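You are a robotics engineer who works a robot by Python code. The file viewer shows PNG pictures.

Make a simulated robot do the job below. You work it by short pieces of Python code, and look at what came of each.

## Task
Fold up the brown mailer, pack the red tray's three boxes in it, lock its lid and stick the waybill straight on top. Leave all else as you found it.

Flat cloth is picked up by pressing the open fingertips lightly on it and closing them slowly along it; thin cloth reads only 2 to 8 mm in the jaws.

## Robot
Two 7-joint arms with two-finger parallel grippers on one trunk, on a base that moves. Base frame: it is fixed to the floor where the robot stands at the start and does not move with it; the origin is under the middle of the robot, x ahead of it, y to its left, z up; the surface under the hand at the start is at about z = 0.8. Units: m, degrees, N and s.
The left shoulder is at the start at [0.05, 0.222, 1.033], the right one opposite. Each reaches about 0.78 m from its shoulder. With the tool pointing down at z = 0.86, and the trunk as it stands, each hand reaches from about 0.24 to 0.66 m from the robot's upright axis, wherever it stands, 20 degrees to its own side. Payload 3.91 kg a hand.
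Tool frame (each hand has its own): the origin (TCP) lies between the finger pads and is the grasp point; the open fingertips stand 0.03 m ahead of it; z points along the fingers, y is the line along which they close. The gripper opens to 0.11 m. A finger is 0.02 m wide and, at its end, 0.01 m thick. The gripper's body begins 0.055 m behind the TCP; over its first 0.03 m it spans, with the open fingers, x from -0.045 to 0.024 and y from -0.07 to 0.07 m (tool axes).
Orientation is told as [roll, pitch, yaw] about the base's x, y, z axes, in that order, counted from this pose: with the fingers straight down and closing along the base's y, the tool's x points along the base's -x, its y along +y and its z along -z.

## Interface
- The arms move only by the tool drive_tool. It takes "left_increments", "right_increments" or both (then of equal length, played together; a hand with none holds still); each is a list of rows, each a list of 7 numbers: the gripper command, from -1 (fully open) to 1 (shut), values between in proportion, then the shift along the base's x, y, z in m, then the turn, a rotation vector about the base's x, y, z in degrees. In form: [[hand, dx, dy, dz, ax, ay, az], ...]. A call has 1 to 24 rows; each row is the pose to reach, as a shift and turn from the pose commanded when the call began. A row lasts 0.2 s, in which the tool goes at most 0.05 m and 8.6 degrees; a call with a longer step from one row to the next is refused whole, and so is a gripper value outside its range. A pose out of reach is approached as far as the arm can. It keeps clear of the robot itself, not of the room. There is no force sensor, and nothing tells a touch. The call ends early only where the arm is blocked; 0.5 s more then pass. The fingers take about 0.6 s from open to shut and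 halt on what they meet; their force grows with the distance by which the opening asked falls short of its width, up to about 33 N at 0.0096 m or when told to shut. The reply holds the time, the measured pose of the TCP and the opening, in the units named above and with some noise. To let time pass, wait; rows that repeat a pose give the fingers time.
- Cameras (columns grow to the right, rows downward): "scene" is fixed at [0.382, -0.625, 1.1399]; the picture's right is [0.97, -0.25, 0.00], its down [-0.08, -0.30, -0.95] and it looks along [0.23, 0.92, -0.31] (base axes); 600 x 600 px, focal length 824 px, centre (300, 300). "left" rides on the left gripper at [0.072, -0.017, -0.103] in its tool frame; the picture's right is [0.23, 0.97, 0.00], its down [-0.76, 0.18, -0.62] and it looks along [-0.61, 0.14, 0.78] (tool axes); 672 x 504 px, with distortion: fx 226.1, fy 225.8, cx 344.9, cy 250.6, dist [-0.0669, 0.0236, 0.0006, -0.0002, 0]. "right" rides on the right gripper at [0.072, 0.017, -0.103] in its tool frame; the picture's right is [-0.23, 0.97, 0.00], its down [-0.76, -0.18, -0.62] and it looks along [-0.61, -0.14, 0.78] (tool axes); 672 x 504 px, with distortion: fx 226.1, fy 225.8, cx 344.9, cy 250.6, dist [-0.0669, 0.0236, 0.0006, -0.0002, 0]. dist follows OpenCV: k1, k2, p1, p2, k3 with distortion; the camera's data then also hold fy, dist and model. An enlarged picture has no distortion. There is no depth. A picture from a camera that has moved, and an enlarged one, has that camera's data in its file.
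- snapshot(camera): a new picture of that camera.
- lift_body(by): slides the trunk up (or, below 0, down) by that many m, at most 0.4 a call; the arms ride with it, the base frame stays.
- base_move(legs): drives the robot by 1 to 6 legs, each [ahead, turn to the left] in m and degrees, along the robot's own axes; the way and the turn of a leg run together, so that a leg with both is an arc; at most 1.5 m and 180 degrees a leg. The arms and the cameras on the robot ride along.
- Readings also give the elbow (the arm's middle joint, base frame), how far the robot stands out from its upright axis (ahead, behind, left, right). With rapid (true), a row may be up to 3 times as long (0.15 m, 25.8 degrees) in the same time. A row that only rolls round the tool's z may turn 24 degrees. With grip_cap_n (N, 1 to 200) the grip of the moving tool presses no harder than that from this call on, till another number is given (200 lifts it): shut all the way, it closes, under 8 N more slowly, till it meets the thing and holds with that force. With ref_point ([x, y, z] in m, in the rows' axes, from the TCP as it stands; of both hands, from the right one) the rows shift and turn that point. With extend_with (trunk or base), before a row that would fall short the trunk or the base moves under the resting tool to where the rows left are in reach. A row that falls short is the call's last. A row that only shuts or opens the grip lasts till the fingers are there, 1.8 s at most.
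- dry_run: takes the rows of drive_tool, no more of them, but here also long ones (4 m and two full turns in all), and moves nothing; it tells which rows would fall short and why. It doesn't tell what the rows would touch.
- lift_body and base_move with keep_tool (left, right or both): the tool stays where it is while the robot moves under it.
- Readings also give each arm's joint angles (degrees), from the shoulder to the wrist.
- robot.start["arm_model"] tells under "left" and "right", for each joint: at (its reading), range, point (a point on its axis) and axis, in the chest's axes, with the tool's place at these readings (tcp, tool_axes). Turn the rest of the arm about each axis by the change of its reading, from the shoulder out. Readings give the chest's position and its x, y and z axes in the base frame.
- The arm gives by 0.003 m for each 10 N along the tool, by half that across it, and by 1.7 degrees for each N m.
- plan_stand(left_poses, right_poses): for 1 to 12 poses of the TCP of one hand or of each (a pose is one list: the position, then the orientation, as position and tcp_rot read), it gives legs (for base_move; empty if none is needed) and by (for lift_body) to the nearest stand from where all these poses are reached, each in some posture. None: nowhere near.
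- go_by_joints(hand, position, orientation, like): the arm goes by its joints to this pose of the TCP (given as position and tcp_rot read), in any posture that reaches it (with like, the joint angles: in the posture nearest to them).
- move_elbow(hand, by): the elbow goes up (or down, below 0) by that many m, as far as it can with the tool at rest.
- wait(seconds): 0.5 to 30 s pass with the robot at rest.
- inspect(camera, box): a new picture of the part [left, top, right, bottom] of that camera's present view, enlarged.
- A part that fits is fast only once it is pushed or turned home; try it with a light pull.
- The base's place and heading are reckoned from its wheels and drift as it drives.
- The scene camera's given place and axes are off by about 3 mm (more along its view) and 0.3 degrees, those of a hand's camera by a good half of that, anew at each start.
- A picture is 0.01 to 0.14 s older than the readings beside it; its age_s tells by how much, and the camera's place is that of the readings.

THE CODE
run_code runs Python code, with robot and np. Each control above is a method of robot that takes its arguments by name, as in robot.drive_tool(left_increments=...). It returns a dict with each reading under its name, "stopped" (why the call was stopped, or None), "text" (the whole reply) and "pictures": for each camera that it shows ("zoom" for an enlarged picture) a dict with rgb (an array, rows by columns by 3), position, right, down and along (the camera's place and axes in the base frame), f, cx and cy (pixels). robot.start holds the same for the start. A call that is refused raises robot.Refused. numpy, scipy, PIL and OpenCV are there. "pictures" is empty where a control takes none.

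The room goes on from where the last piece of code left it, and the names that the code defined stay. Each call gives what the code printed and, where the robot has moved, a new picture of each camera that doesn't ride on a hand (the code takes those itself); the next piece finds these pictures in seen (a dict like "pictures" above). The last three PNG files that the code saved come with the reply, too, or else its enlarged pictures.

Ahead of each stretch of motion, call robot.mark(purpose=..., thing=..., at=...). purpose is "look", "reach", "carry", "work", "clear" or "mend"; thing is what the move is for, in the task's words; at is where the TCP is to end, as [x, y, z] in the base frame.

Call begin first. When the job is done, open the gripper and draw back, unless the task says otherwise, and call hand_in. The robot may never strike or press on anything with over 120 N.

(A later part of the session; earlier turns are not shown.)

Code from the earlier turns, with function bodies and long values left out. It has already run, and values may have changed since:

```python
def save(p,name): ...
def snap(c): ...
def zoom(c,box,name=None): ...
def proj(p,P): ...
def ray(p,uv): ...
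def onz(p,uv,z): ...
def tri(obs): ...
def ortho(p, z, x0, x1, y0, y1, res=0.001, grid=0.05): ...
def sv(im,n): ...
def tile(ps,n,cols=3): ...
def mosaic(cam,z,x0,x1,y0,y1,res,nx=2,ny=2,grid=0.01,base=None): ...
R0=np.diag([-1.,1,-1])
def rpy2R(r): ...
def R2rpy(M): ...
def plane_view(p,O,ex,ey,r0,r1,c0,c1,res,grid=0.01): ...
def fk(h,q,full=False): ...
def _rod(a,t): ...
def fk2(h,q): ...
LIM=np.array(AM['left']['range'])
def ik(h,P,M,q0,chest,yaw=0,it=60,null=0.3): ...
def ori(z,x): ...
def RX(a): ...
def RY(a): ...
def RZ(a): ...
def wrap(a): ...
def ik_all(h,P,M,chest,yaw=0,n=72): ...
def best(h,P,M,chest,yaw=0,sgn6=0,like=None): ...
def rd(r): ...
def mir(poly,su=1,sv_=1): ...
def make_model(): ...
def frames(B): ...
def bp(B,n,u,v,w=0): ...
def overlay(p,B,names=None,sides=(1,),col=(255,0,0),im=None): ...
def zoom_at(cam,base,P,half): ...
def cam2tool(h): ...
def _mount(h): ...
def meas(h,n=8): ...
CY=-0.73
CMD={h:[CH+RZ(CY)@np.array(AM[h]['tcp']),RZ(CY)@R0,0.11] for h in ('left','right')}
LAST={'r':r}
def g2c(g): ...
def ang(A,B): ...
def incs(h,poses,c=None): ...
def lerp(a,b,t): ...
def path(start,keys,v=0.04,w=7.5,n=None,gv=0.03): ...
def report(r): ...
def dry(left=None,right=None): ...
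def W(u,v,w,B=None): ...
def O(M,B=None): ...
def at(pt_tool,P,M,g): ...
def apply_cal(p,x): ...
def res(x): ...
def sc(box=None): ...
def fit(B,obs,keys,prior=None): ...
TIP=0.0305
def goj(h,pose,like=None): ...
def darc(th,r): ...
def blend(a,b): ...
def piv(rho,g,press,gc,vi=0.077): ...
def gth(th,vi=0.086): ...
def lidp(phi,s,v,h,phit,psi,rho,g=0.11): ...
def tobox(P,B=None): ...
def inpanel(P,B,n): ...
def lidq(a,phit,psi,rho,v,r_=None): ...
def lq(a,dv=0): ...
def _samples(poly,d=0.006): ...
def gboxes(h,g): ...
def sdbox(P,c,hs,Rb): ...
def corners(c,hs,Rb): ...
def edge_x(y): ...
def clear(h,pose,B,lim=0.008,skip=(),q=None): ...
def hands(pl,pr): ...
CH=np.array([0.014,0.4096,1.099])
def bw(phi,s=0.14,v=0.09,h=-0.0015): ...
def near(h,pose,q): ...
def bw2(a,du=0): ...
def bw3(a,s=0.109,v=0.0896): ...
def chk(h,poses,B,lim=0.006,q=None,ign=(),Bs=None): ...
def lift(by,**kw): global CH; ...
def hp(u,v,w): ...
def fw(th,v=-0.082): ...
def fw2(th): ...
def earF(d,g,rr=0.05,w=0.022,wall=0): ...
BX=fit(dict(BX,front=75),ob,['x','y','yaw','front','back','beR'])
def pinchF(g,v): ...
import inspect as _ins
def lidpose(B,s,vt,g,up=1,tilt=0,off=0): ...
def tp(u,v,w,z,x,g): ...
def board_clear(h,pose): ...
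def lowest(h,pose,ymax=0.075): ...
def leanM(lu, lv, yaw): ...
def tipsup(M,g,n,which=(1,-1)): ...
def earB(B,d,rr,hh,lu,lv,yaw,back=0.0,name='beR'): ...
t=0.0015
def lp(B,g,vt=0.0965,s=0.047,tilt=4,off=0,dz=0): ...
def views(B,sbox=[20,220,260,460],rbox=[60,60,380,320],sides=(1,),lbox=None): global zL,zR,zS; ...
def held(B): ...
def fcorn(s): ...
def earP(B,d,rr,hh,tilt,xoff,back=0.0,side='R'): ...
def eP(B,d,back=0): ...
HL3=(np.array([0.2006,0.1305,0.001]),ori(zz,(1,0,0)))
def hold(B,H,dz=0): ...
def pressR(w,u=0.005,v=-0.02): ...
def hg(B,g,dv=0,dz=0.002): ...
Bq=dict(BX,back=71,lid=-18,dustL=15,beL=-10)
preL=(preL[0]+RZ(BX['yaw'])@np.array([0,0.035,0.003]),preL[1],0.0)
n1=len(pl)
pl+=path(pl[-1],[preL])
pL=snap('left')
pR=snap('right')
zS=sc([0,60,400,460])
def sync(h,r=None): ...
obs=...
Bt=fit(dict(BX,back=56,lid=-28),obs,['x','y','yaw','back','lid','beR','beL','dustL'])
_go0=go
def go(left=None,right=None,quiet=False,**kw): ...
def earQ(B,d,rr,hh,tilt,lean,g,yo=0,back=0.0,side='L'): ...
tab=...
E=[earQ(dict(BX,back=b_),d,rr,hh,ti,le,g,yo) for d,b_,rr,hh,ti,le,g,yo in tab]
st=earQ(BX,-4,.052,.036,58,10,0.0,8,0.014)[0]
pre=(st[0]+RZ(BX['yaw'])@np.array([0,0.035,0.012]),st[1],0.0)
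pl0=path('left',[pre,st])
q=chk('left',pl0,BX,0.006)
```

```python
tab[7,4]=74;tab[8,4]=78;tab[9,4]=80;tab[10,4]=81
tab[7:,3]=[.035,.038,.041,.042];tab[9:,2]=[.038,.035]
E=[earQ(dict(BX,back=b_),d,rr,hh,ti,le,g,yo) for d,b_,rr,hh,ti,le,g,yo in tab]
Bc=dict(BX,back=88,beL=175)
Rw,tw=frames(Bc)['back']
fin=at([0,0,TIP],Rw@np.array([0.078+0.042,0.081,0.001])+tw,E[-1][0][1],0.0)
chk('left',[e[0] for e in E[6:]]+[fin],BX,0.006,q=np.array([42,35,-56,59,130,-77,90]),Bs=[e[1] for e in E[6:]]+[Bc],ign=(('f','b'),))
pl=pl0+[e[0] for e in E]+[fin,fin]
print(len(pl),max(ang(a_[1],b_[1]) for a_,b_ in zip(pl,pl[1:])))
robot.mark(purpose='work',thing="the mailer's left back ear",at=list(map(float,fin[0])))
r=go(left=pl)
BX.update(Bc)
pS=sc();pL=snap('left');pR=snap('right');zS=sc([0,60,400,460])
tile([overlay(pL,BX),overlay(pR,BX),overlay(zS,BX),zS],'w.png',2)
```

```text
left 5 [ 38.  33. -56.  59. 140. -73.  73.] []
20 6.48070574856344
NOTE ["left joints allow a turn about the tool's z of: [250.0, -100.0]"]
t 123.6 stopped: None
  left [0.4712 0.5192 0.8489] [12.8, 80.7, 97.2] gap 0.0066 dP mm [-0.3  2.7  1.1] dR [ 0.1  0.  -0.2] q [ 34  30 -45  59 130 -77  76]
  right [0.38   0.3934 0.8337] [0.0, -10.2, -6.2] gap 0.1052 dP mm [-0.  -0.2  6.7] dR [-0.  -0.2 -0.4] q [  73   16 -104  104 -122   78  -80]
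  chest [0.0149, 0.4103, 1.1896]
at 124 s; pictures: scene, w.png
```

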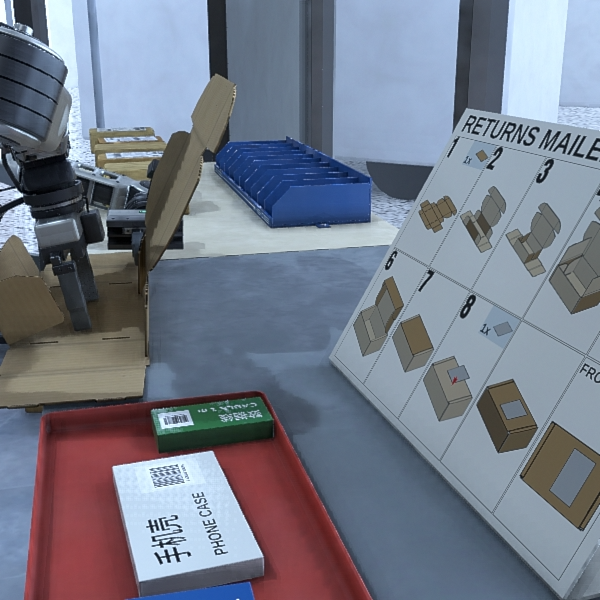

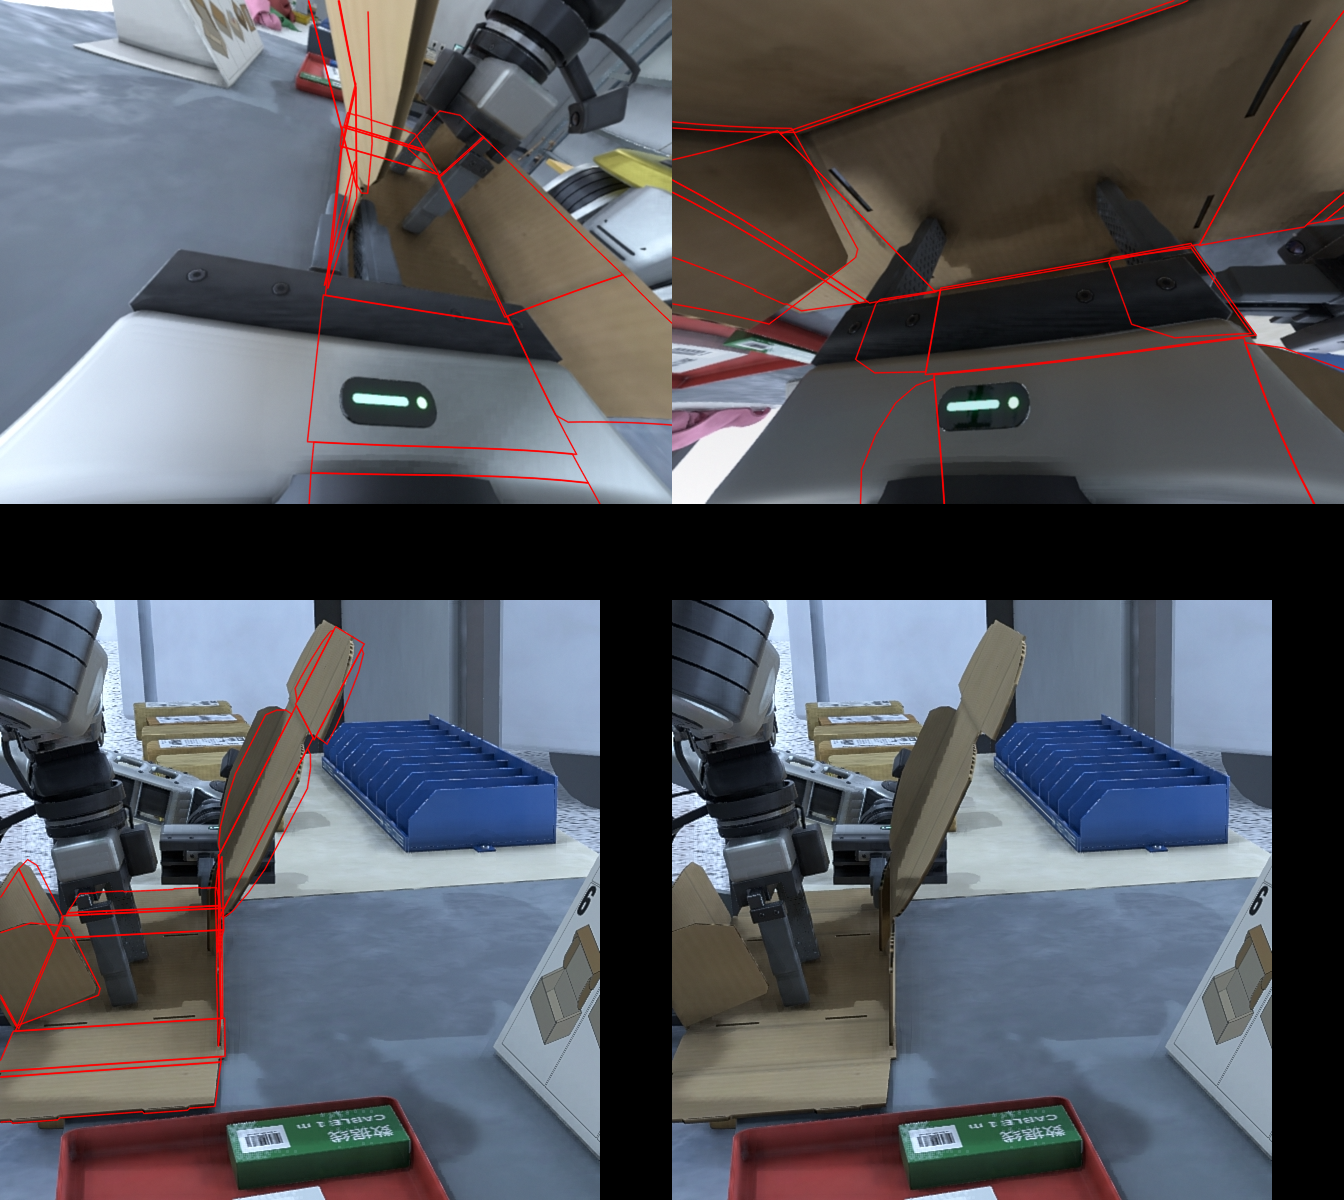

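```python
BX.update(lid=-24,beL=171,beR=0,dustR=0)
tabR=np.array([
 [0, .05,.036, 56, 0, 0.0, 0],
 [20, .05,.036, 57, 0, 0.012, 0],
 [40, .05,.036, 58, 0, 0.03, 0],
 [60, .05,.036, 60, 0, 0.045, 0],
 [78, .048,.036, 62, 1, 0.055, 0],
 [95, .047,.036, 65, 2, 0.058, 0],
 [112,.045,.036, 68, 2, 0.052, 0],
 [128,.043,.036, 70, 2, 0.041, 0],
 [143,.041,.036, 72, 2, 0.03, 0],
 [157,.038,.036, 73, 2, 0.019, 0],
 [168,.036,.036, 73, 2, 0.0105, 0]])
E=[earQ(BX,d,rr,hh,ti,le,g,yo,side='R') for d,rr,hh,ti,le,g,yo in tabR]
for e in E[5:]: print(tobox(e[0][0]+e[0][1]@[0,e[0][2]/2,TIP]).round(4),tobox(e[0][0]+e[0][1]@[0,-e[0][2]/2,TIP]).round(4))
st=earQ(BX,0,.05,.036,56,0,0.0,0,0.01,'R')[0]
c0=CMD['right']
k0=(c0[0]+[0,0,0.02],c0[1],0.105)
K=[at([0,0,TIP],W(0.0,-0.035,0.085),leanM(-8,-3,-5),0.07),
   at([0,0,TIP],W(0.015,-0.12,0.105),leanM(-8,-22,-35),0.02),
   at([0,0,TIP],W(0.05,-0.205,0.08),leanM(-4,-42,-70),0.0),
   at([0,0,TIP],W(0.098,-0.205,0.048),leanM(0,-54,-88),0.0),st]
pr0=[k0]+path(k0,K,w=8)
print(len(pr0))
q=chk('right',pr0,BX,0.008)
chk('right',[e[0] for e in E],BX,0.005,q=q,Bs=[e[1] for e in E],ign=(('f','b'),))
print(min(lowest('right',p_,0.085) for p_ in pr0+[e[0] for e in E]),min(board_clear('right',p_) for p_ in pr0),min(hands(CMD['left'],p_)[0] for p_ in pr0))
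```

```text
[ 0.0899 -0.1173  0.0371] [ 0.0319 -0.1173  0.0391]
[ 0.0876 -0.1034  0.0372] [ 0.0356 -0.1034  0.039 ]
[ 0.0837 -0.0924  0.0373] [ 0.0427 -0.0924  0.0388]
[ 0.0818 -0.0848  0.0374] [ 0.0518 -0.0848  0.0384]
[ 0.0809 -0.0816  0.0374] [ 0.0619 -0.0816  0.0381]
[ 0.0802 -0.0807  0.0374] [ 0.0697 -0.0807  0.0378]
17
right 16 [  63.   55.  -95.   81.  -34.   47. -100.] [('f-mid', 'beR', 4)]
right 9 [  53.   48.  -91.   81.  -14.   44. -116.] [('cam', 'dustR', 0)]
right 10 [  53.   47.  -91.   80.  -14.   45. -116.] [('cam', 'dustR', -3)]
0.072 0.134 0.066
at 124 s; pictures: none, as the robot has not moved
```

```python
tabR[7:,3]=[72,76,78,79];tabR[7:,2]=[.037,.039,.04,.04]
E=[earQ(BX,d,rr,hh,ti,le,g,yo,side='R') for d,rr,hh,ti,le,g,yo in tabR]
chk('right',[e[0] for e in E],BX,0.008,q=q,Bs=[e[1] for e in E],ign=(('f','b'),))
print(min(lowest('right',e[0],0.085) for e in E))
pr=pr0+[e[0] for e in E]
robot.mark(purpose='work',thing="the mailer's right back ear",at=list(map(float,pr[-1][0])))
r=go(right=pr0)
pS=sc();pR=snap('right');pL=snap('left')
tile([overlay(pL,BX),overlay(pR,BX),overlay(pS,BX)],'w.png',2)
```

```text
right 8 [  52.   48.  -91.   80.  -10.   47. -120.] [('cam', 'dustR', 4)]
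right 9 [  52.   47.  -91.   77.   -8.   49. -122.] [('cam', 'dustR', 2)]
right 10 [  51.   46.  -91.   76.   -6.   50. -123.] [('cam', 'dustR', 2)]
0.048
NOTE ["right joints allow a turn about the tool's z of: [300.0, -80.0]"]
t 127.4 stopped: None
  left [0.4725 0.518  0.8483] [12.6, 80.8, 97.3] gap 0.0065 dP mm [1.  1.5 0.5] dR [-0.   0.   0.1] q [ 33  30 -45  59 130 -77  76]
  right [0.4664 0.2105 0.8542] [0.0, 56.1, -95.4] gap 0.0 dP mm [ 0.5 -3.3  0.9] dR [ 0.1 -0.  -0.2] q [ 52  55 -80  81 -44  51 -94]
  chest [0.0147, 0.4103, 1.1897]
at 127 s; pictures: scene, w.png
```

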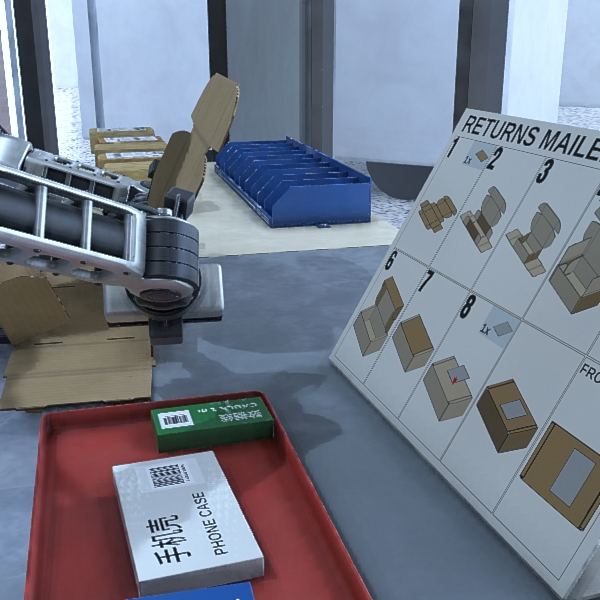

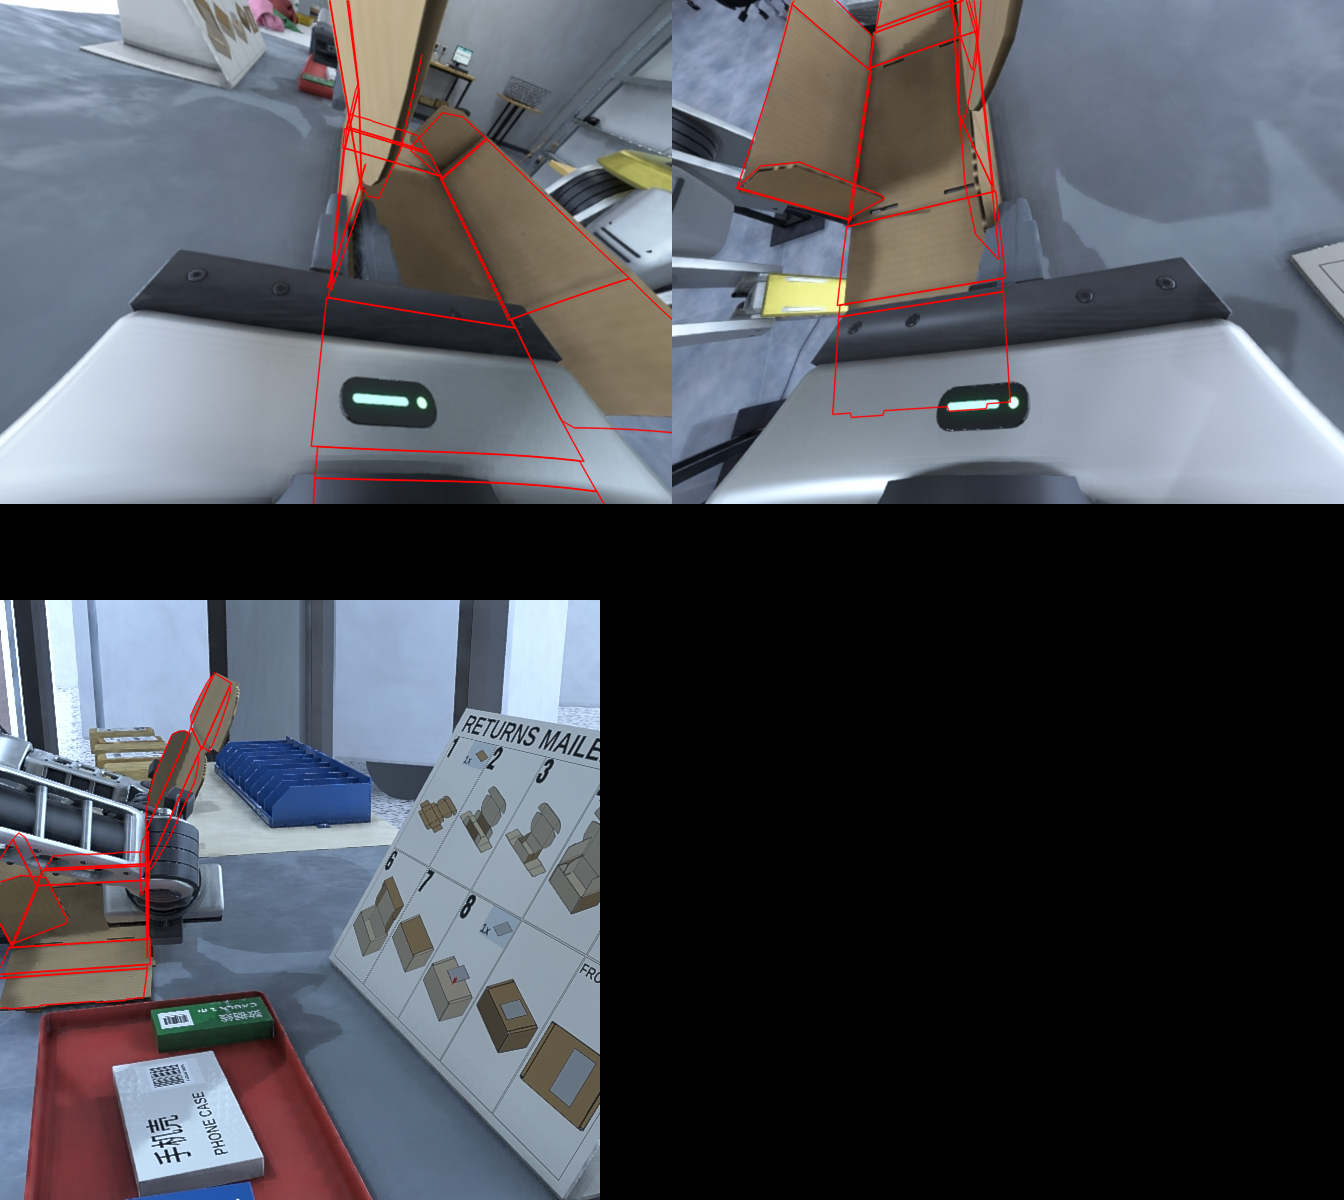

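```python
a=zoom('right',[250,130,400,280]);b=sc([60,270,220,430]);c=zoom('left',[280,40,440,240])
tile([a,overlay(a,BX,sides=(1,-1)),b,c],'w.png',2)
```

```text
at 127 s; pictures: w.png
```

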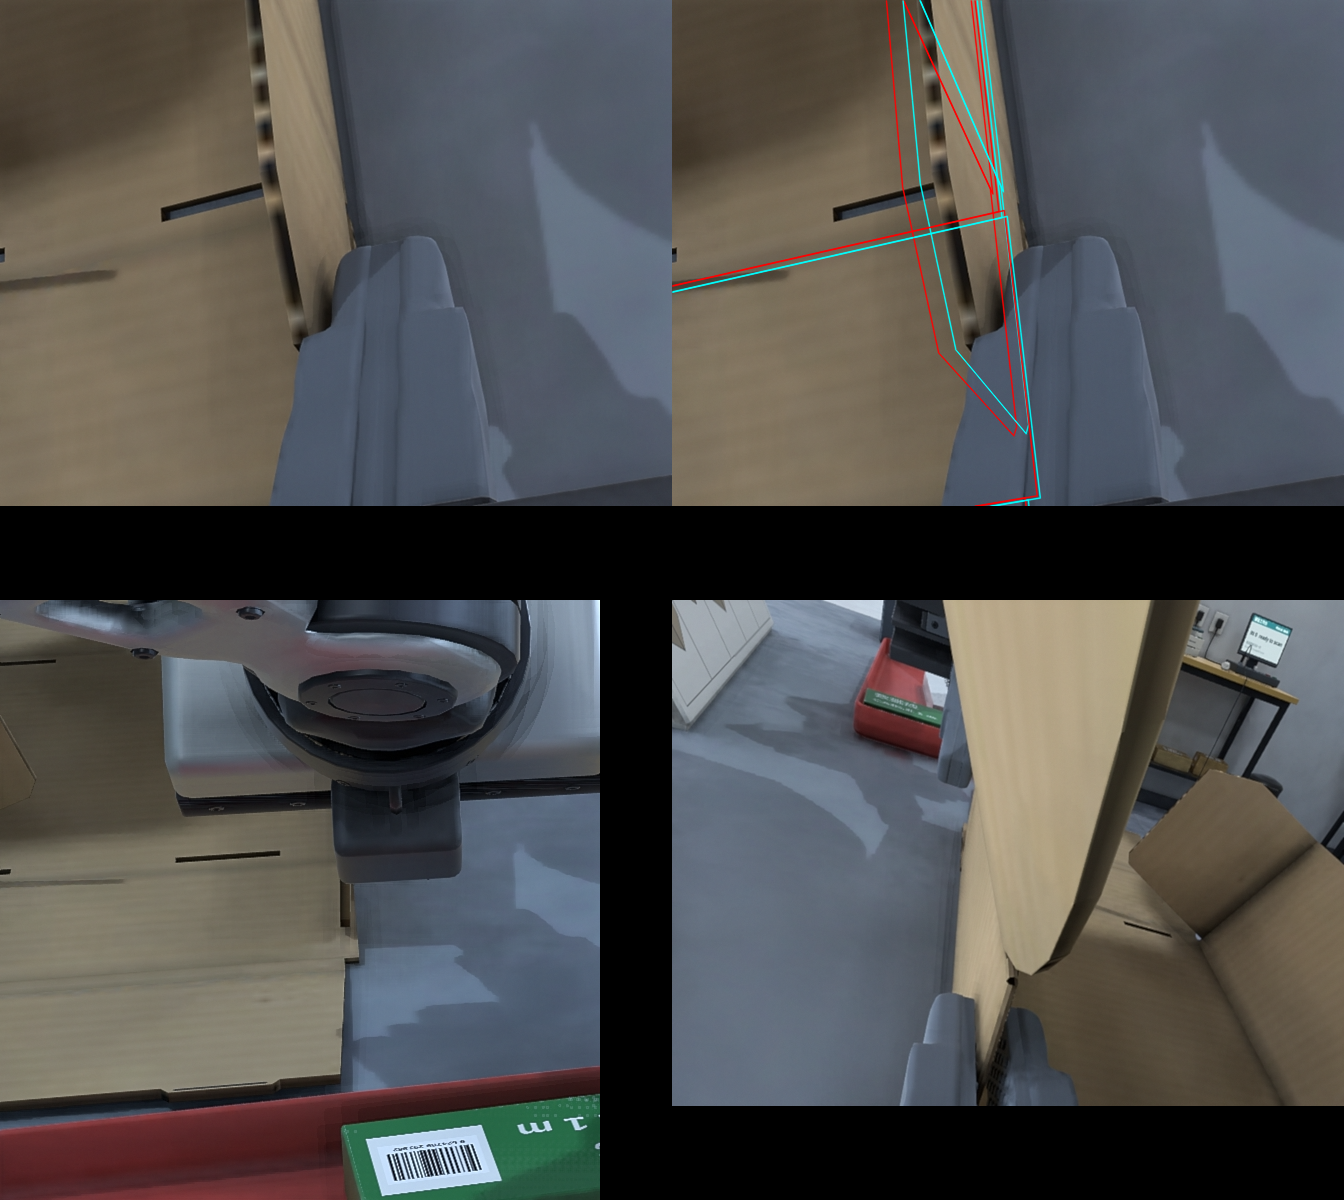

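```python
tabR[4:9,5]+=np.array([0.005,0.008,0.008,0.006,0.003])
E=[earQ(BX,d,rr,hh,ti,le,g,yo,side='R') for d,rr,hh,ti,le,g,yo in tabR]
du=RZ(BX['yaw'])@np.array([1.,0,0])
pr=[(e[0][0]+du*0.002*(i>6),e[0][1],e[0][2]) for i,e in enumerate(E)]
r=go(right=pr+[pr[-1]])
BX.update(beR=168)
pS=sc();pR=snap('right');pL=snap('left');a=zoom('right',[230,100,420,290])
tile([overlay(pL,BX),overlay(pR,BX),overlay(pS,BX),a],'w.png',2)
```

```text
NOTE ["right joints allow a turn about the tool's z of: [320.0, -70.0]"]
t 130.2 stopped: None
  left [0.472  0.5175 0.8483] [12.3, 80.7, 96.8] gap 0.0065 dP mm [0.5 1.  0.5] dR [ 0.1 -0.  -0.1] q [ 34  30 -45  58 130 -77  76]
  right [0.4499 0.2947 0.849 ] [-10.8, 78.9, -105.9] gap 0.0108 dP mm [-0.3 -1.   2.1] dR [ 0.1  0.1 -0.1] q [  38   44  -70   75  -26   53 -112]
  chest [0.0147, 0.41, 1.1896]
at 130 s; pictures: scene, w.png
```

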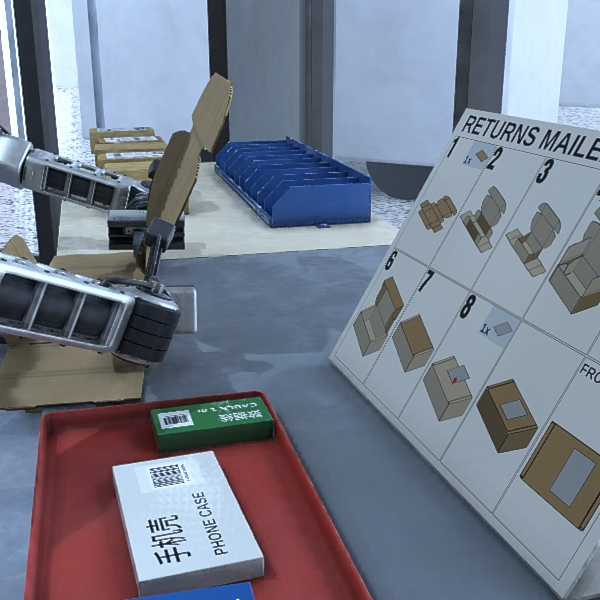

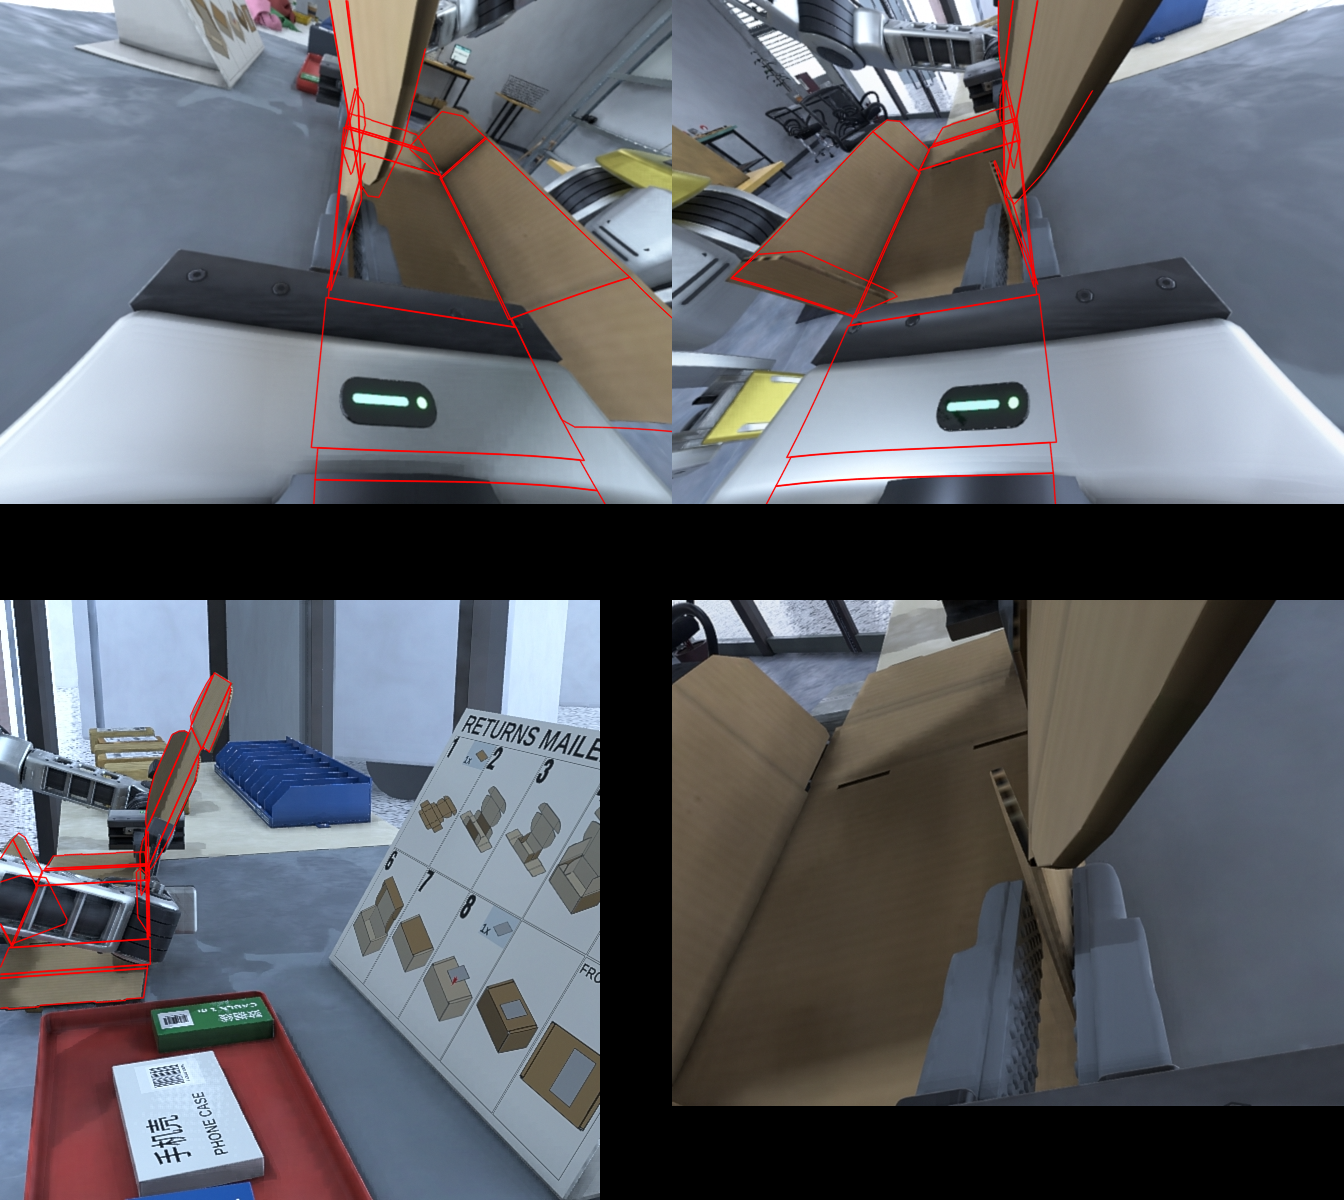

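```python
def inbox(pose,B): return (tobox(pose[0],B),RZ(-B['yaw'])@pose[1],pose[2])
def outbox(hp,B,d=(0,0,0),g=None): return (W(*(hp[0]+np.array(d)),B),RZ(B['yaw'])@hp[1],hp[2] if g is None else g)
HBL=inbox(CMD['left'],BX);HBR=inbox(CMD['right'],BX)
BN=dict(BX,x=0.45,y=0.415,yaw=0.0,beR=90)
def toolM(lu,lv,yaw,B):
    return RZ(B['yaw'])@RZ(yaw+90)@RY(lu)@RX(-lv)@RZ(-90)@R0      # right hand; lu<0: body forward, lv<0: body toward -v
def Xc(g): return np.array([[sx*0.0105,g/2+t_,TIP+z_] for sx in (1,-1) for t_ in (0,0.0095) for z_ in (0,-0.004)])
def pushR(B,panel,vv,uX,M,g,back=0.0):
    Rp,tp_=frames(B)[panel];n=Rp[:,2]
    c=Rp@np.array([uX,-vv,-0.0015])+tp_;ref=np.array([0,g/2+0.00475,TIP])
    k=(((Xc(g)-ref)@M.T)@n).max()
    return at(ref,c-n*(k+back),M,g)
def edgeR(B,ell,uX,M,g=0.0):
    Rp,tp_=frames(B)['inR'];c=Rp@np.array([uX,-0.2875,-0.0015])+tp_
    return at([0.0105,g/2+0.00475,TIP-ell],c,M,g)
def Ytip(p_,B): return tobox(p_[0]+p_[1]@[0,-p_[2]/2,TIP],B)
def Xtip(p_,B): return tobox(p_[0]+p_[1]@[0,p_[2]/2,TIP],B)
S=[]
for th in (12,22,32):
    b=dict(BN,outR=th);S.append((edgeR(b,0.024,0.018,toolM(0,-52,-90,BN)),b))
for th,vv,uX,lu,lv,g in ((42,.258,.016,-2,-51,0.0),(52,.254,.01,-8,-47,0.025),(61,.251,.002,-15,-41,0.05),(69,.249,-.005,-22,-35,0.075),(76,.247,-.011,-28,-30,0.098),(80,.246,-.014,-32,-26,0.108)):
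    b=dict(BN,outR=th);S.append((pushR(b,'inR',vv,uX,toolM(lu,lv,-90,BN),g),b))
for th,yaw,g,fr in ((82,-98,0.108,70),(84,-106,0.108,70),(86,-112,0.108,70),(88,-112,0.094,78),(90,-112,0.082,88)):
    b=dict(BN,outR=th,front=fr,feR=88);S.append((pushR(b,'inR',.246,-.014,toolM(-32,-24,yaw,BN),g),b))
for p_,b in S: print(b['outR'],Xtip(p_,BN).round(3),Ytip(p_,BN).round(3),best('right',p_[0],p_[1],CH,CY,1)[:2],clear('right',p_,b,0.004))
```

```text
12 [ 0.013 -0.272  0.011] [ 0.013 -0.272  0.011] (array([ 31.,  46., -34.,  64., -73.,  82., -98.]), 33) [('f+tip', 'inR', 0), ('f+tip', 'table', 3), ('f+mid', 'inR', -2), ('f-tip', 'inR', 0), ('f-tip', 'table', 3), ('f-mid', 'inR', -1)]
22 [ 0.013 -0.264  0.039] [ 0.013 -0.264  0.039] (array([ 30.,  48., -32.,  70., -73.,  83., -92.]), 32) [('f+tip', 'inR', 0), ('f+mid', 'inR', -2), ('f-tip', 'inR', 0), ('f-mid', 'inR', 0)]
32 [ 0.013 -0.251  0.065] [ 0.013 -0.251  0.065] (array([ 30.,  48., -29.,  76., -74.,  83., -87.]), 32) [('f+tip', 'inR', 0), ('f+mid', 'inR', -1), ('f-tip', 'inR', 0), ('f-mid', 'inR', 0)]
42 [ 0.011 -0.231  0.083] [ 0.011 -0.231  0.083] (array([ 28.,  48., -27.,  84., -77.,  82., -81.]), 33) [('f+tip', 'inR', 0), ('f+mid', 'inR', 0), ('f-tip', 'inR', 0), ('f-mid', 'inR', 1)]
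52 [ 0.005 -0.213  0.097] [-0.019 -0.213  0.093] (array([ 19.,  45., -15.,  98., -88.,  82., -76.]), 33) [('f+tip', 'inR', 1), ('f+mid', 'inR', 3), ('f-tip', 'inR', 3)]
61 [-0.003 -0.196  0.107] [-0.051 -0.196  0.094] (array([ 11.,  44., -10., 112., -99.,  80., -70.]), 35) [('f+tip', 'inR', 1)]
69 [-0.009 -0.179  0.113] [-0.079 -0.179  0.085] (array([   5.,   46.,  -12.,  123., -111.,   74.,  -64.]), 41) [('f+tip', 'inR', 1)]
76 [-0.015 -0.164  0.117] [-0.102 -0.164  0.071] (array([  -0.,   44.,  -13.,  132., -125.,   72.,  -59.]), 39) [('f+tip', 'inR', 1)]
80 [-0.018 -0.156  0.119] [-0.11  -0.156  0.061] (array([   2.,   51.,  -24.,  136., -136.,   65.,  -48.]), 28) [('f+tip', 'inR', 0)]
82 [-0.018 -0.151  0.12 ] [-0.109 -0.138  0.062] (array([  11.,   51.,  -38.,  139., -149.,   70.,  -29.]), 15) [('f+tip', 'inR', 0)]
84 [-0.018 -0.147  0.12 ] [-0.106 -0.121  0.063] (array([  34.,   55.,  -65.,  140., -158.,   72.,   -3.]), 6) [('f+tip', 'inR', 1), ('f-tip', 'front', 3), ('f-tip', 'feR', 3)]
86 [-0.018 -0.142  0.121] [-0.103 -0.108  0.064] (array([  81.,   49., -115.,  139., -160.,   70.,   33.]), 4) [('f+tip', 'inR', 0), ('f+mid', 'inR', 3), ('f-tip', 'front', -1), ('f-tip', 'feR', 2)]
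88 [-0.018 -0.138  0.122] [-0.092 -0.108  0.072] (array([  82.,   49., -114.,  139., -158.,   70.,   32.]), 6) [('f+tip', 'inR', 0), ('f-tip', 'front', -4), ('f-tip', 'feR', -1)]
90 [-0.018 -0.134  0.122] [-0.082 -0.108  0.079] (array([  82.,   48., -113.,  138., -157.,   70.,   32.]), 7) [('f+tip', 'inR', 0), ('f-tip', 'front', 1), ('f-tip', 'feR', 1)]
at 130 s; pictures: none, as the robot has not moved
```

```python
def twoTip(B,panel,vv,uX,Yt,lv,back=0.0,h='right'):
    # X (rear finger) pushes the panel, Y (front finger) pad tip at Yt=(u,dv or v,w) in box coords
    g=0.09;X=np.array([uX,-0.13,0.1]);p_=None
    for _ in range(6):
        y=X-np.array(Yt);g=np.linalg.norm(y);y/=g
        z0=np.array([0,np.sin(np.radians(-lv)),-np.cos(np.radians(lv))]);z=z0-y*(z0@y);z/=np.linalg.norm(z)
        M=RZ(B['yaw'])@np.stack([np.cross(y,z),y,z],1)
        p_=pushR(B,panel,vv,uX,M,g,back);X=Xtip(p_,B)
    return p_
def rollS(BN):
    S=[]
    for th in (12,22,32):
        b=dict(BN,outR=th);S.append((edgeR(b,0.022,0.018,toolM(0,-52,-90,BN)),b))
    for th,vv,uX,lu,lv,g in ((42,.258,.016,-2,-51,0.0),(51,.254,.012,-7,-46,0.022),(59,.251,.007,-13,-41,0.045),(66,.249,.002,-19,-36,0.068),(72,.247,-.003,-25,-31,0.09),(77,.246,-.007,-30,-26,0.106)):
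        b=dict(BN,outR=th);S.append((pushR(b,'inR',vv,uX,toolM(lu,lv,-90,BN),g),b))
    for th,Yt,lv,fr in ((81,(-.105,-.142,.06),-22,70),(84,(-.105,-.126,.059),-20,70),(87,(-.103,-.112,.058),-18,70),(89,(-.093,-.107,.061),-17,78),(91,(-.0815,-.106,.063),-16,88)):
        b=dict(BN,outR=th,front=fr,feR=88);S.append((twoTip(b,'inR',.245,-.008,Yt,lv),b))
    for al,be,vv,Yt,lv in ((14,4,.245,(-.081,-.10,.063),-14),(28,8,.246,(-.081,-.094,.062),-12),(42,12,.247,(-.081,-.088,.06),-9),(56,17,.249,(-.081,-.082,.056),-6),(68,23,.252,(-.081,-.078,.052),-3),(78,31,.256,(-.081,-.076,.048),0),(85,41,.26,(-.081,-.076,.045),0),(87,55,.264,(-.081,-.079,.043),0)):
        b=dict(BN,outR=92,topR=al,inR=be,front=88,feR=90);S.append((twoTip(b,'inR',vv,-.008,Yt,lv),b))
    return S
def margin(q): return np.minimum(q-LIM[:,0],LIM[:,1]-q)
for x_,y_ in ((0.45,0.415),(0.47,0.45),(0.48,0.44)):
    Bn=dict(BN,x=x_,y=y_);S=rollS(Bn)
    bb=[best('right',p_[0],p_[1],CH,CY,1) for p_,b in S]
    pl_=outbox(HBL,Bn)
    print(x_,y_,[b_[1] for b_ in bb],max(b_[0][3] for b_ in bb),best('left',pl_[0],pl_[1],CH,CY,-1))
BN.update(x=0.475,y=0.445);S=rollS(BN);q=np.array([31,46,-34,64,-73,82,-98.])
for (p_,b),(p0,_) in zip(S,[S[0]]+S):
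    q=near('right',p_,q)
    print(b['outR'],b.get('topR',0)+b.get('inR',0),Xtip(p_,BN).round(3),Ytip(p_,BN).round(3),round(p_[2],3),round(ang(p0[1],p_[1]),1),q.round(0),clear('right',p_,b,0.004))
```

```text
0.45 0.415 [30, 32, 31, 33, 32, 34, 39, 41, 32, 19, 9, 5, 5, 3, 0, 2, 9, 20, 30, 31, 32, 31] 139.0 (array([ 42.,  23., -44.,  40., 130., -80.,  73.]), 34, array([0.26, 0.73, 0.99]))
0.47 0.45 [40, 37, 36, 38, 37, 38, 43, 41, 29, 16, 9, 9, 10, 9, 7, 8, 14, 24, 32, 30, 31, 33] 134.0 (array([ 53.,  17., -55.,  13., 139., -92.,  62.]), 23, array([0.31, 0.7 , 1.03]))
0.48 0.44 [38, 35, 35, 37, 36, 38, 44, 43, 30, 19, 11, 9, 10, 9, 6, 7, 14, 24, 31, 32, 32, 30] 132.0 None
12 0 [ 0.013 -0.273  0.013] [ 0.013 -0.273  0.013] 0.0 0.0 [ 36.  42. -37.  61. -74.  81. -96.] [('f+tip', 'inR', 0), ('f+mid', 'inR', -1), ('f-tip', 'inR', 0), ('f-mid', 'inR', 1)]
22 0 [ 0.013 -0.265  0.04 ] [ 0.013 -0.265  0.04 ] 0.0 0.0 [ 35.  43. -35.  67. -75.  82. -90.] [('f+tip', 'inR', 0), ('f+mid', 'inR', -1), ('f-tip', 'inR', 0), ('f-mid', 'inR', 2)]
32 0 [ 0.013 -0.252  0.066] [ 0.013 -0.252  0.066] 0.0 0.0 [ 35.  44. -34.  73. -76.  82. -85.] [('f+tip', 'inR', 0), ('f+mid', 'inR', -1), ('f-tip', 'inR', 0), ('f-mid', 'inR', 2)]
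42 0 [ 0.011 -0.231  0.083] [ 0.011 -0.231  0.083] 0.0 2.2 [ 34.  43. -31.  80. -79.  81. -79.] [('f+tip', 'inR', 0), ('f+mid', 'inR', 0), ('f-tip', 'inR', 0), ('f-mid', 'inR', 1)]
51 0 [ 0.007 -0.215  0.095] [-0.015 -0.215  0.093] 0.022 7.1 [ 31.  47. -32.  93. -85.  75. -73.] [('f+tip', 'inR', 0), ('f+mid', 'inR', 2), ('f-tip', 'inR', 3)]
59 0 [ 0.002 -0.199  0.104] [-0.041 -0.199  0.094] 0.045 7.8 [ 28.  50. -33. 105. -93.  69. -66.] [('f+tip', 'inR', 0), ('f+mid', 'inR', 3)]
66 0 [-0.002 -0.185  0.111] [-0.067 -0.185  0.088] 0.068 7.8 [  27.   53.  -37.  115. -104.   63.  -57.] [('f+tip', 'inR', 1)]
72 0 [-0.007 -0.173  0.114] [-0.089 -0.173  0.076] 0.09 7.8 [  22.   52.  -36.  124. -119.   63.  -49.] [('f+tip', 'inR', 1)]
77 0 [-0.011 -0.162  0.117] [-0.103 -0.162  0.064] 0.106 7.1 [  20.   50.  -39.  129. -134.   65.  -42.] [('f+tip', 'inR', 1)]
81 0 [-0.012 -0.153  0.118] [-0.105 -0.142  0.06 ] 0.11 6.9 [  16.   43.  -39.  132. -147.   71.  -34.] [('f+tip', 'inR', 0)]
84 0 [-0.012 -0.147  0.119] [-0.105 -0.126  0.059] 0.113 7.2 [  16.   36.  -40.  133. -158.   80.  -29.] [('f+tip', 'inR', 1), ('f-tip', 'front', 3), ('f-tip', 'feR', 3)]
87 0 [-0.012 -0.14   0.121] [-0.103 -0.112  0.058] 0.114 6.4 [  27.   37.  -55.  132. -164.   85.  -13.] [('f+tip', 'inR', 1), ('f+mid', 'inR', 4), ('f-tip', 'front', 1), ('f-tip', 'feR', 3)]
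89 0 [-0.012 -0.136  0.121] [-0.093 -0.107  0.061] 0.105 3.4 [  43.   40.  -73.  131. -163.   85.    3.] [('f+tip', 'inR', 1), ('f+mid', 'inR', 3), ('f-tip', 'front', -1), ('f-tip', 'feR', 2)]
91 0 [-0.012 -0.132  0.121] [-0.081 -0.106  0.063] 0.095 3.3 [  60.   39.  -91.  130. -163.   83.   17.] [('f+tip', 'inR', 1), ('f+mid', 'inR', 3), ('f-tip', 'front', -1), ('f-tip', 'feR', 1)]
92 18 [-0.012 -0.116  0.123] [-0.081 -0.1    0.063] 0.093 6.5 [  59.   39.  -91.  130. -164.   80.   11.] [('f+tip', 'inR', 0), ('f-tip', 'front', -1), ('f-tip', 'feR', 4)]
92 36 [-0.012 -0.101  0.12 ] [-0.081 -0.094  0.062] 0.091 5.6 [  60.   38.  -91.  129. -161.   78.    5.] [('f+tip', 'inR', 1), ('f-tip', 'front', -1)]
92 54 [-0.012 -0.088  0.112] [-0.081 -0.088  0.06 ] 0.086 5.6 [  61.   36.  -90.  126. -155.   79.   -0.] [('f+tip', 'inR', 1), ('f-tip', 'front', -1)]
92 73 [-0.012 -0.077  0.098] [-0.081 -0.082  0.056] 0.081 6.6 [  63.   32.  -89.  122. -148.   81.   -5.] [('f+tip', 'inR', 2), ('f-tip', 'front', 0)]
92 91 [-0.012 -0.07   0.085] [-0.081 -0.078  0.052] 0.076 7.1 [  64.   28.  -88.  117. -140.   84.   -9.] [('f+tip', 'inR', 0), ('f-tip', 'front', -1)]
92 109 [-0.012 -0.066  0.071] [-0.081 -0.076  0.048] 0.073 7.2 [  64.   24.  -87.  111. -132.   87.  -13.] [('f+tip', 'inR', 1), ('f-tip', 'front', -1)]
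92 126 [-0.013 -0.067  0.058] [-0.081 -0.076  0.045] 0.07 8.3 [  66.   22.  -85.  104. -123.   87.  -18.] [('f+tip', 'inR', 1), ('f-tip', 'front', -1), ('f-mid', 'front', 3)]
92 142 [-0.013 -0.071  0.045] [-0.081 -0.079  0.043] 0.069 9.1 [  66.   20.  -85.   95. -113.   89.  -23.] [('f+tip', 'inR', 2), ('f-tip', 'front', -1), ('f-tip', 'inR', 4), ('f-mid', 'front', -1)]
at 130 s; pictures: none, as the robot has not moved
```

```python
def rollS(BN):
    S=[]
    for th in (12,22,32):
        b=dict(BN,outR=th);S.append((edgeR(b,0.022,0.016,toolM(0,-52,-90,BN)),b))
    for th,vv,uX,lu,lv,g in ((42,.258,.014,-2,-51,0.0),(51,.254,.009,-7,-46,0.022),(59,.25,.003,-13,-42,0.045),(66,.247,-.003,-19,-38,0.068),(72,.245,-.008,-24,-34,0.09),(77,.243,-.011,-28,-31,0.105)):
        b=dict(BN,outR=th);S.append((pushR(b,'inR',vv,uX,toolM(lu,lv,-90,BN),g),b))
    for th,Yt,lv,fr in ((81,(-.106,-.143,.062),-28,70),(85,(-.106,-.128,.062),-26,70),(88,(-.104,-.114,.061),-25,70),(90,(-.093,-.111,.063),-24,78),(91.5,(-.0815,-.11,.064),-23,88)):
        b=dict(BN,outR=th,front=fr,feR=88);S.append((twoTip(b,'inR',.242,-.012,Yt,lv),b))
    for al,be,vv,Yt,lv in ((14,4,.242,(-.081,-.106,.064),-21),(28,8,.243,(-.081,-.10,.063),-18),(42,12,.245,(-.081,-.093,.061),-14),(56,17,.248,(-.081,-.086,.057),-10),(68,23,.252,(-.081,-.08,.052),-6),(78,31,.256,(-.081,-.077,.048),-3),(85,41,.26,(-.081,-.076,.045),0),(87,55,.264,(-.081,-.079,.041),0)):
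        b=dict(BN,outR=92,topR=al,inR=be,front=88,feR=90);S.append((twoTip(b,'inR',vv,-.012,Yt,lv),b))
    return S
for cz in (1.235,1.19,1.12,1.05):
  for x_,y_ in ((0.45,0.415),(0.46,0.44),(0.47,0.415),(0.49,0.415)):
    Bn=dict(BN,x=x_,y=y_);S=rollS(Bn);ch=np.array([CH[0],CH[1],cz])
    bb=[best('right',p_[0],p_[1],ch,CY,1) for p_,b in S]
    pl_=outbox(HBL,Bn);bl=best('left',pl_[0],pl_[1],ch,CY,-1)
    print(cz,x_,y_,[b_[1] if b_ else None for b_ in bb],max(b_[0][3] for b_ in bb if b_),bl[:2] if bl else None)
```

```text
1.235 0.45 0.415 [39, 34, 34, 36, 39, 43, 46, 46, 37, 27, 15, 5, None, None, None, None, 1, 9, 19, 30, 32, 35] 132.0 None
1.235 0.46 0.44 [43, 41, 38, 40, 40, 43, 51, 43, 33, 22, 11, 1, None, None, None, None, 1, 11, 22, 31, 34, 34] 130.0 None
1.235 0.47 0.415 [42, 38, 36, 35, 39, 43, 46, 47, 38, 28, 17, 7, 1, None, 1, 2, 4, 12, 21, 30, 34, 36] 129.0 None
1.235 0.49 0.415 [41, 45, 39, 40, 39, 43, 46, 50, 40, 30, 19, 9, 4, None, 3, 4, 7, 15, 24, 31, 38, 36] 125.0 None
1.19 0.45 0.415 [30, 32, 32, 33, 32, 34, 41, 43, 39, 30, 19, 9, 3, None, 2, 4, 7, 17, 26, 31, 32, 31] 138.0 (array([ 42.,  23., -44.,  40., 130., -80.,  73.]), 34)
1.19 0.46 0.44 [37, 34, 33, 34, 36, 39, 41, 46, 36, 26, 16, 6, 1, None, None, 2, 8, 19, 28, 32, 31, 30] 136.0 (array([ 46.,  22., -46.,  29., 132., -86.,  68.]), 29)
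1.19 0.47 0.415 [34, 31, 31, 33, 32, 34, 41, 43, 40, 32, 21, 11, 6, None, 4, 7, 10, 19, 28, 31, 33, 32] 135.0 (array([ 49.,  18., -47.,  24., 131., -85.,  68.]), 30)
1.19 0.49 0.415 [37, 33, 30, 32, 35, 38, 41, 43, 43, 33, 23, 14, 9, 2, 7, 9, 13, 22, 30, 35, 34, 33] 131.0 None
1.12 0.45 0.415 [32, 31, 31, 32, 30, 32, 33, 34, 34, 36, 30, None, None, None, None, 16, 22, 30, 36, 32, 31, 31] 143.0 (array([ 42.,  32., -46.,  59., 133., -74.,  85.]), 31)
1.12 0.46 0.44 [31, 33, 32, 30, 31, 32, 33, 33, 37, 34, 27, 20, 15, 9, 11, 16, 22, 30, 34, 30, 30, 33] 142.0 (array([ 43.,  31., -42.,  53., 131., -80.,  84.]), 33)
1.12 0.47 0.415 [31, 31, 30, 32, 30, 32, 34, 34, 35, 37, 30, 23, 18, 12, 15, 19, 24, 31, 37, 33, 32, 31] 141.0 (array([ 47.,  29., -48.,  51., 134., -77.,  83.]), 30)
1.12 0.49 0.415 [30, 32, 32, 31, 30, 32, 34, 34, 35, 40, 31, 25, 21, 14, 17, 21, 26, 34, 39, 35, 33, 31] 137.0 (array([ 50.,  23., -45.,  40., 130., -81.,  81.]), 34)
1.05 0.45 0.415 [31, 30, 33, 31, 33, 30, 31, 30, 34, 30, None, None, None, None, None, None, 33, 44, 33, 33, 32, 31] 143.0 (array([ 44.,  36., -43.,  71., 132., -71.,  96.]), 32)
1.05 0.46 0.44 [33, 32, 31, 33, 34, 31, 31, 34, 33, 33, 30, None, None, None, 28, 30, 38, 37, 35, 31, 31, 33] 144.0 (array([ 45.,  35., -39.,  65., 130., -77.,  95.]), 34)
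1.05 0.47 0.415 [30, 32, 32, 31, 33, 30, 31, 31, 30, 31, 34, 32, 33, None, 30, 31, 32, 41, 34, 34, 33, 31] 143.0 (array([ 49.,  34., -45.,  63., 133., -74.,  94.]), 31)
1.05 0.49 0.415 [32, 31, 31, 30, 32, 31, 32, 31, 31, 32, 31, 33, 32, 30, 31, 32, 34, 43, 36, 35, 33, 30] 140.0 (array([ 51.,  29., -42.,  55., 129., -78.,  93.]), 35)
at 130 s; pictures: none, as the robot has not moved
```

```python
robot.mark(purpose='work',thing="the mailer (lower the trunk for the side wall)",at=list(map(float,CMD['left'][0])))
r=lift(-0.09,keep_tool='both')
print(CH,CY,r['left_elbow'],r['right_elbow'])
```

```text
t 132.3 stopped: None
  left [0.4718 0.5157 0.8492] [12.0, 80.7, 96.4] gap 0.0066 dP mm [ 0.3 -0.8  1.4] dR [ 0.1 -0.1 -0.2] q [ 36  38 -44  77 132 -72  91]
  right [0.4501 0.2946 0.8491] [-10.5, 78.8, -105.7] gap 0.0108 dP mm [-0.1 -1.1  2.2] dR [-0.   0.  -0.2] q [ 46  53 -70  92 -27  47 -99]
  chest [0.0153, 0.4102, 1.1002]
[0.014  0.4096 1.099 ] -0.73 [0.2232, 0.8019, 0.9112] [0.2048, -0.043, 0.9695]
at 132 s; pictures: scene
```

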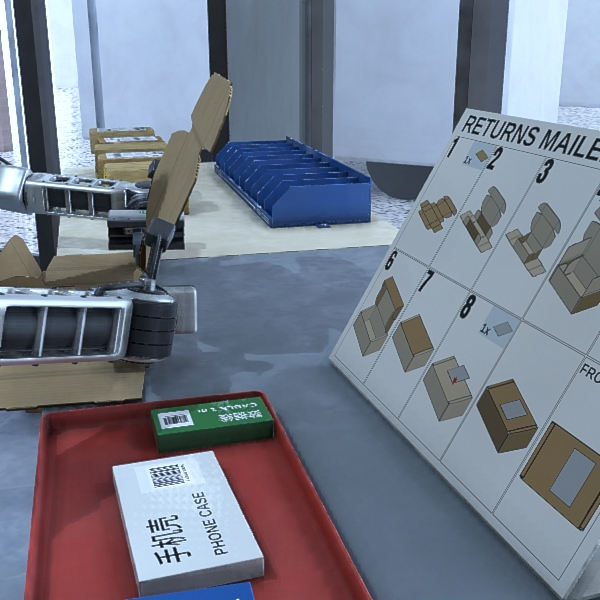

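```python
BN=dict(BX,x=0.495,y=0.42,yaw=0.0,beR=90)
def Bmix(A,B,t_): return dict(A,**{k:A[k]*(1-t_)+B[k]*t_ for k in ('x','y','yaw')})
ts=[0.12,0.35,0.62,0.86,1.0]
pl=[outbox(HBL,Bmix(BX,BN,t_),(0,0,0.002)) for t_ in ts]
pr=[outbox(HBR,Bmix(BX,BN,t_),(0,0,0.002)) for t_ in ts]
c0=pr[-1];k1=(c0[0]-0.06*c0[1][:,2]+[-0.005,0,0.005],c0[1],0.035)
preI=at([0,0,TIP],W(0.013,-0.315,0.05,BN),toolM(0,-52,-90,BN),0.0)
k2=at([0,0,TIP],W(0.04,-0.24,0.075,BN),toolM(0,-62,-90,BN),0.01)
pr+=[(c0[0],c0[1],0.022)]+path(c0,[k1,k2,preI],v=0.04)
n=len(pr);pl+=[pl[-1]]*(n-len(pl)-1)+[outbox(HBL,BN,(0,0,w_)) for w_ in (0.015,0.038,0.055)]
chk('right',pr[4:],BN,0.006,q=np.array([46,53,-70,60,-27,60,-99]))
print(min(board_clear('right',p_) for p_ in pr),min(lowest('right',p_,0.085) for p_ in pr),len(pl),len(pr))
robot.mark(purpose='carry',thing="the mailer (slide it in and tip it up)",at=list(map(float,pl[-1][0])))
r=go(left=pl,right=pr)
BX.update(BN)
Bt=dict(BX,pitch=-20.5,zt=0.7995+0.0275,x=BX['x']+0.005,back=88-20.5)
pS=sc();pR=snap('right');pL=snap('left');zS=sc([60,180,340,460])
tile([overlay(pL,Bt),overlay(pR,Bt),overlay(zS,Bt),zS],'w.png',2)
```

```text
right 0 [  60.   26.  -71.   43.  -29.   73. -101.] [('f+tip', 'back', 2), ('f+mid', 'back', 2), ('f+mid', 'beR', 2), ('f-tip', 'back', 6), ('f-mid', 'back', 6), ('f-mid', 'beR', -6), ('cam', 'dustR', 2)]
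right 1 [  60.   26.  -71.   43.  -29.   73. -101.] [('f-mid', 'beR', -6), ('cam', 'dustR', 2)]
right 2 [  61.   30.  -72.   44.  -27.   76. -101.] [('f+tip', 'back', 6), ('f+tip', 'beR', 6), ('f-tip', 'beR', -3)]
right 8 [ 69.  57. -77.  60. -45.  83. -97.] []
0.029 0.05 15 13
NOTE ["left joints allow a turn about the tool's z of: [270.0, -90.0]", "right joints allow a turn about the tool's z of: [290.0, -80.0]"]
t 136.0 stopped: None
  left [0.5739 0.5305 0.9021] [10.4, 80.7, 100.3] gap 0.0065 dP mm [ 0.3 -0.6 -0.7] dR [ 0.1 -0.3  0. ] q [ 52  29 -42  53 129 -79  93]
  right [0.5064 0.08   0.8657] [-0.2, 52.2, -90.1] gap 0.0001 dP mm [-1.6 -1.  -2.6] dR [0.2 0.1 0.1] q [ 68  58 -76  60 -45  83 -97]
  chest [0.0154, 0.4102, 1.0997]
at 136 s; pictures: scene, w.png
```

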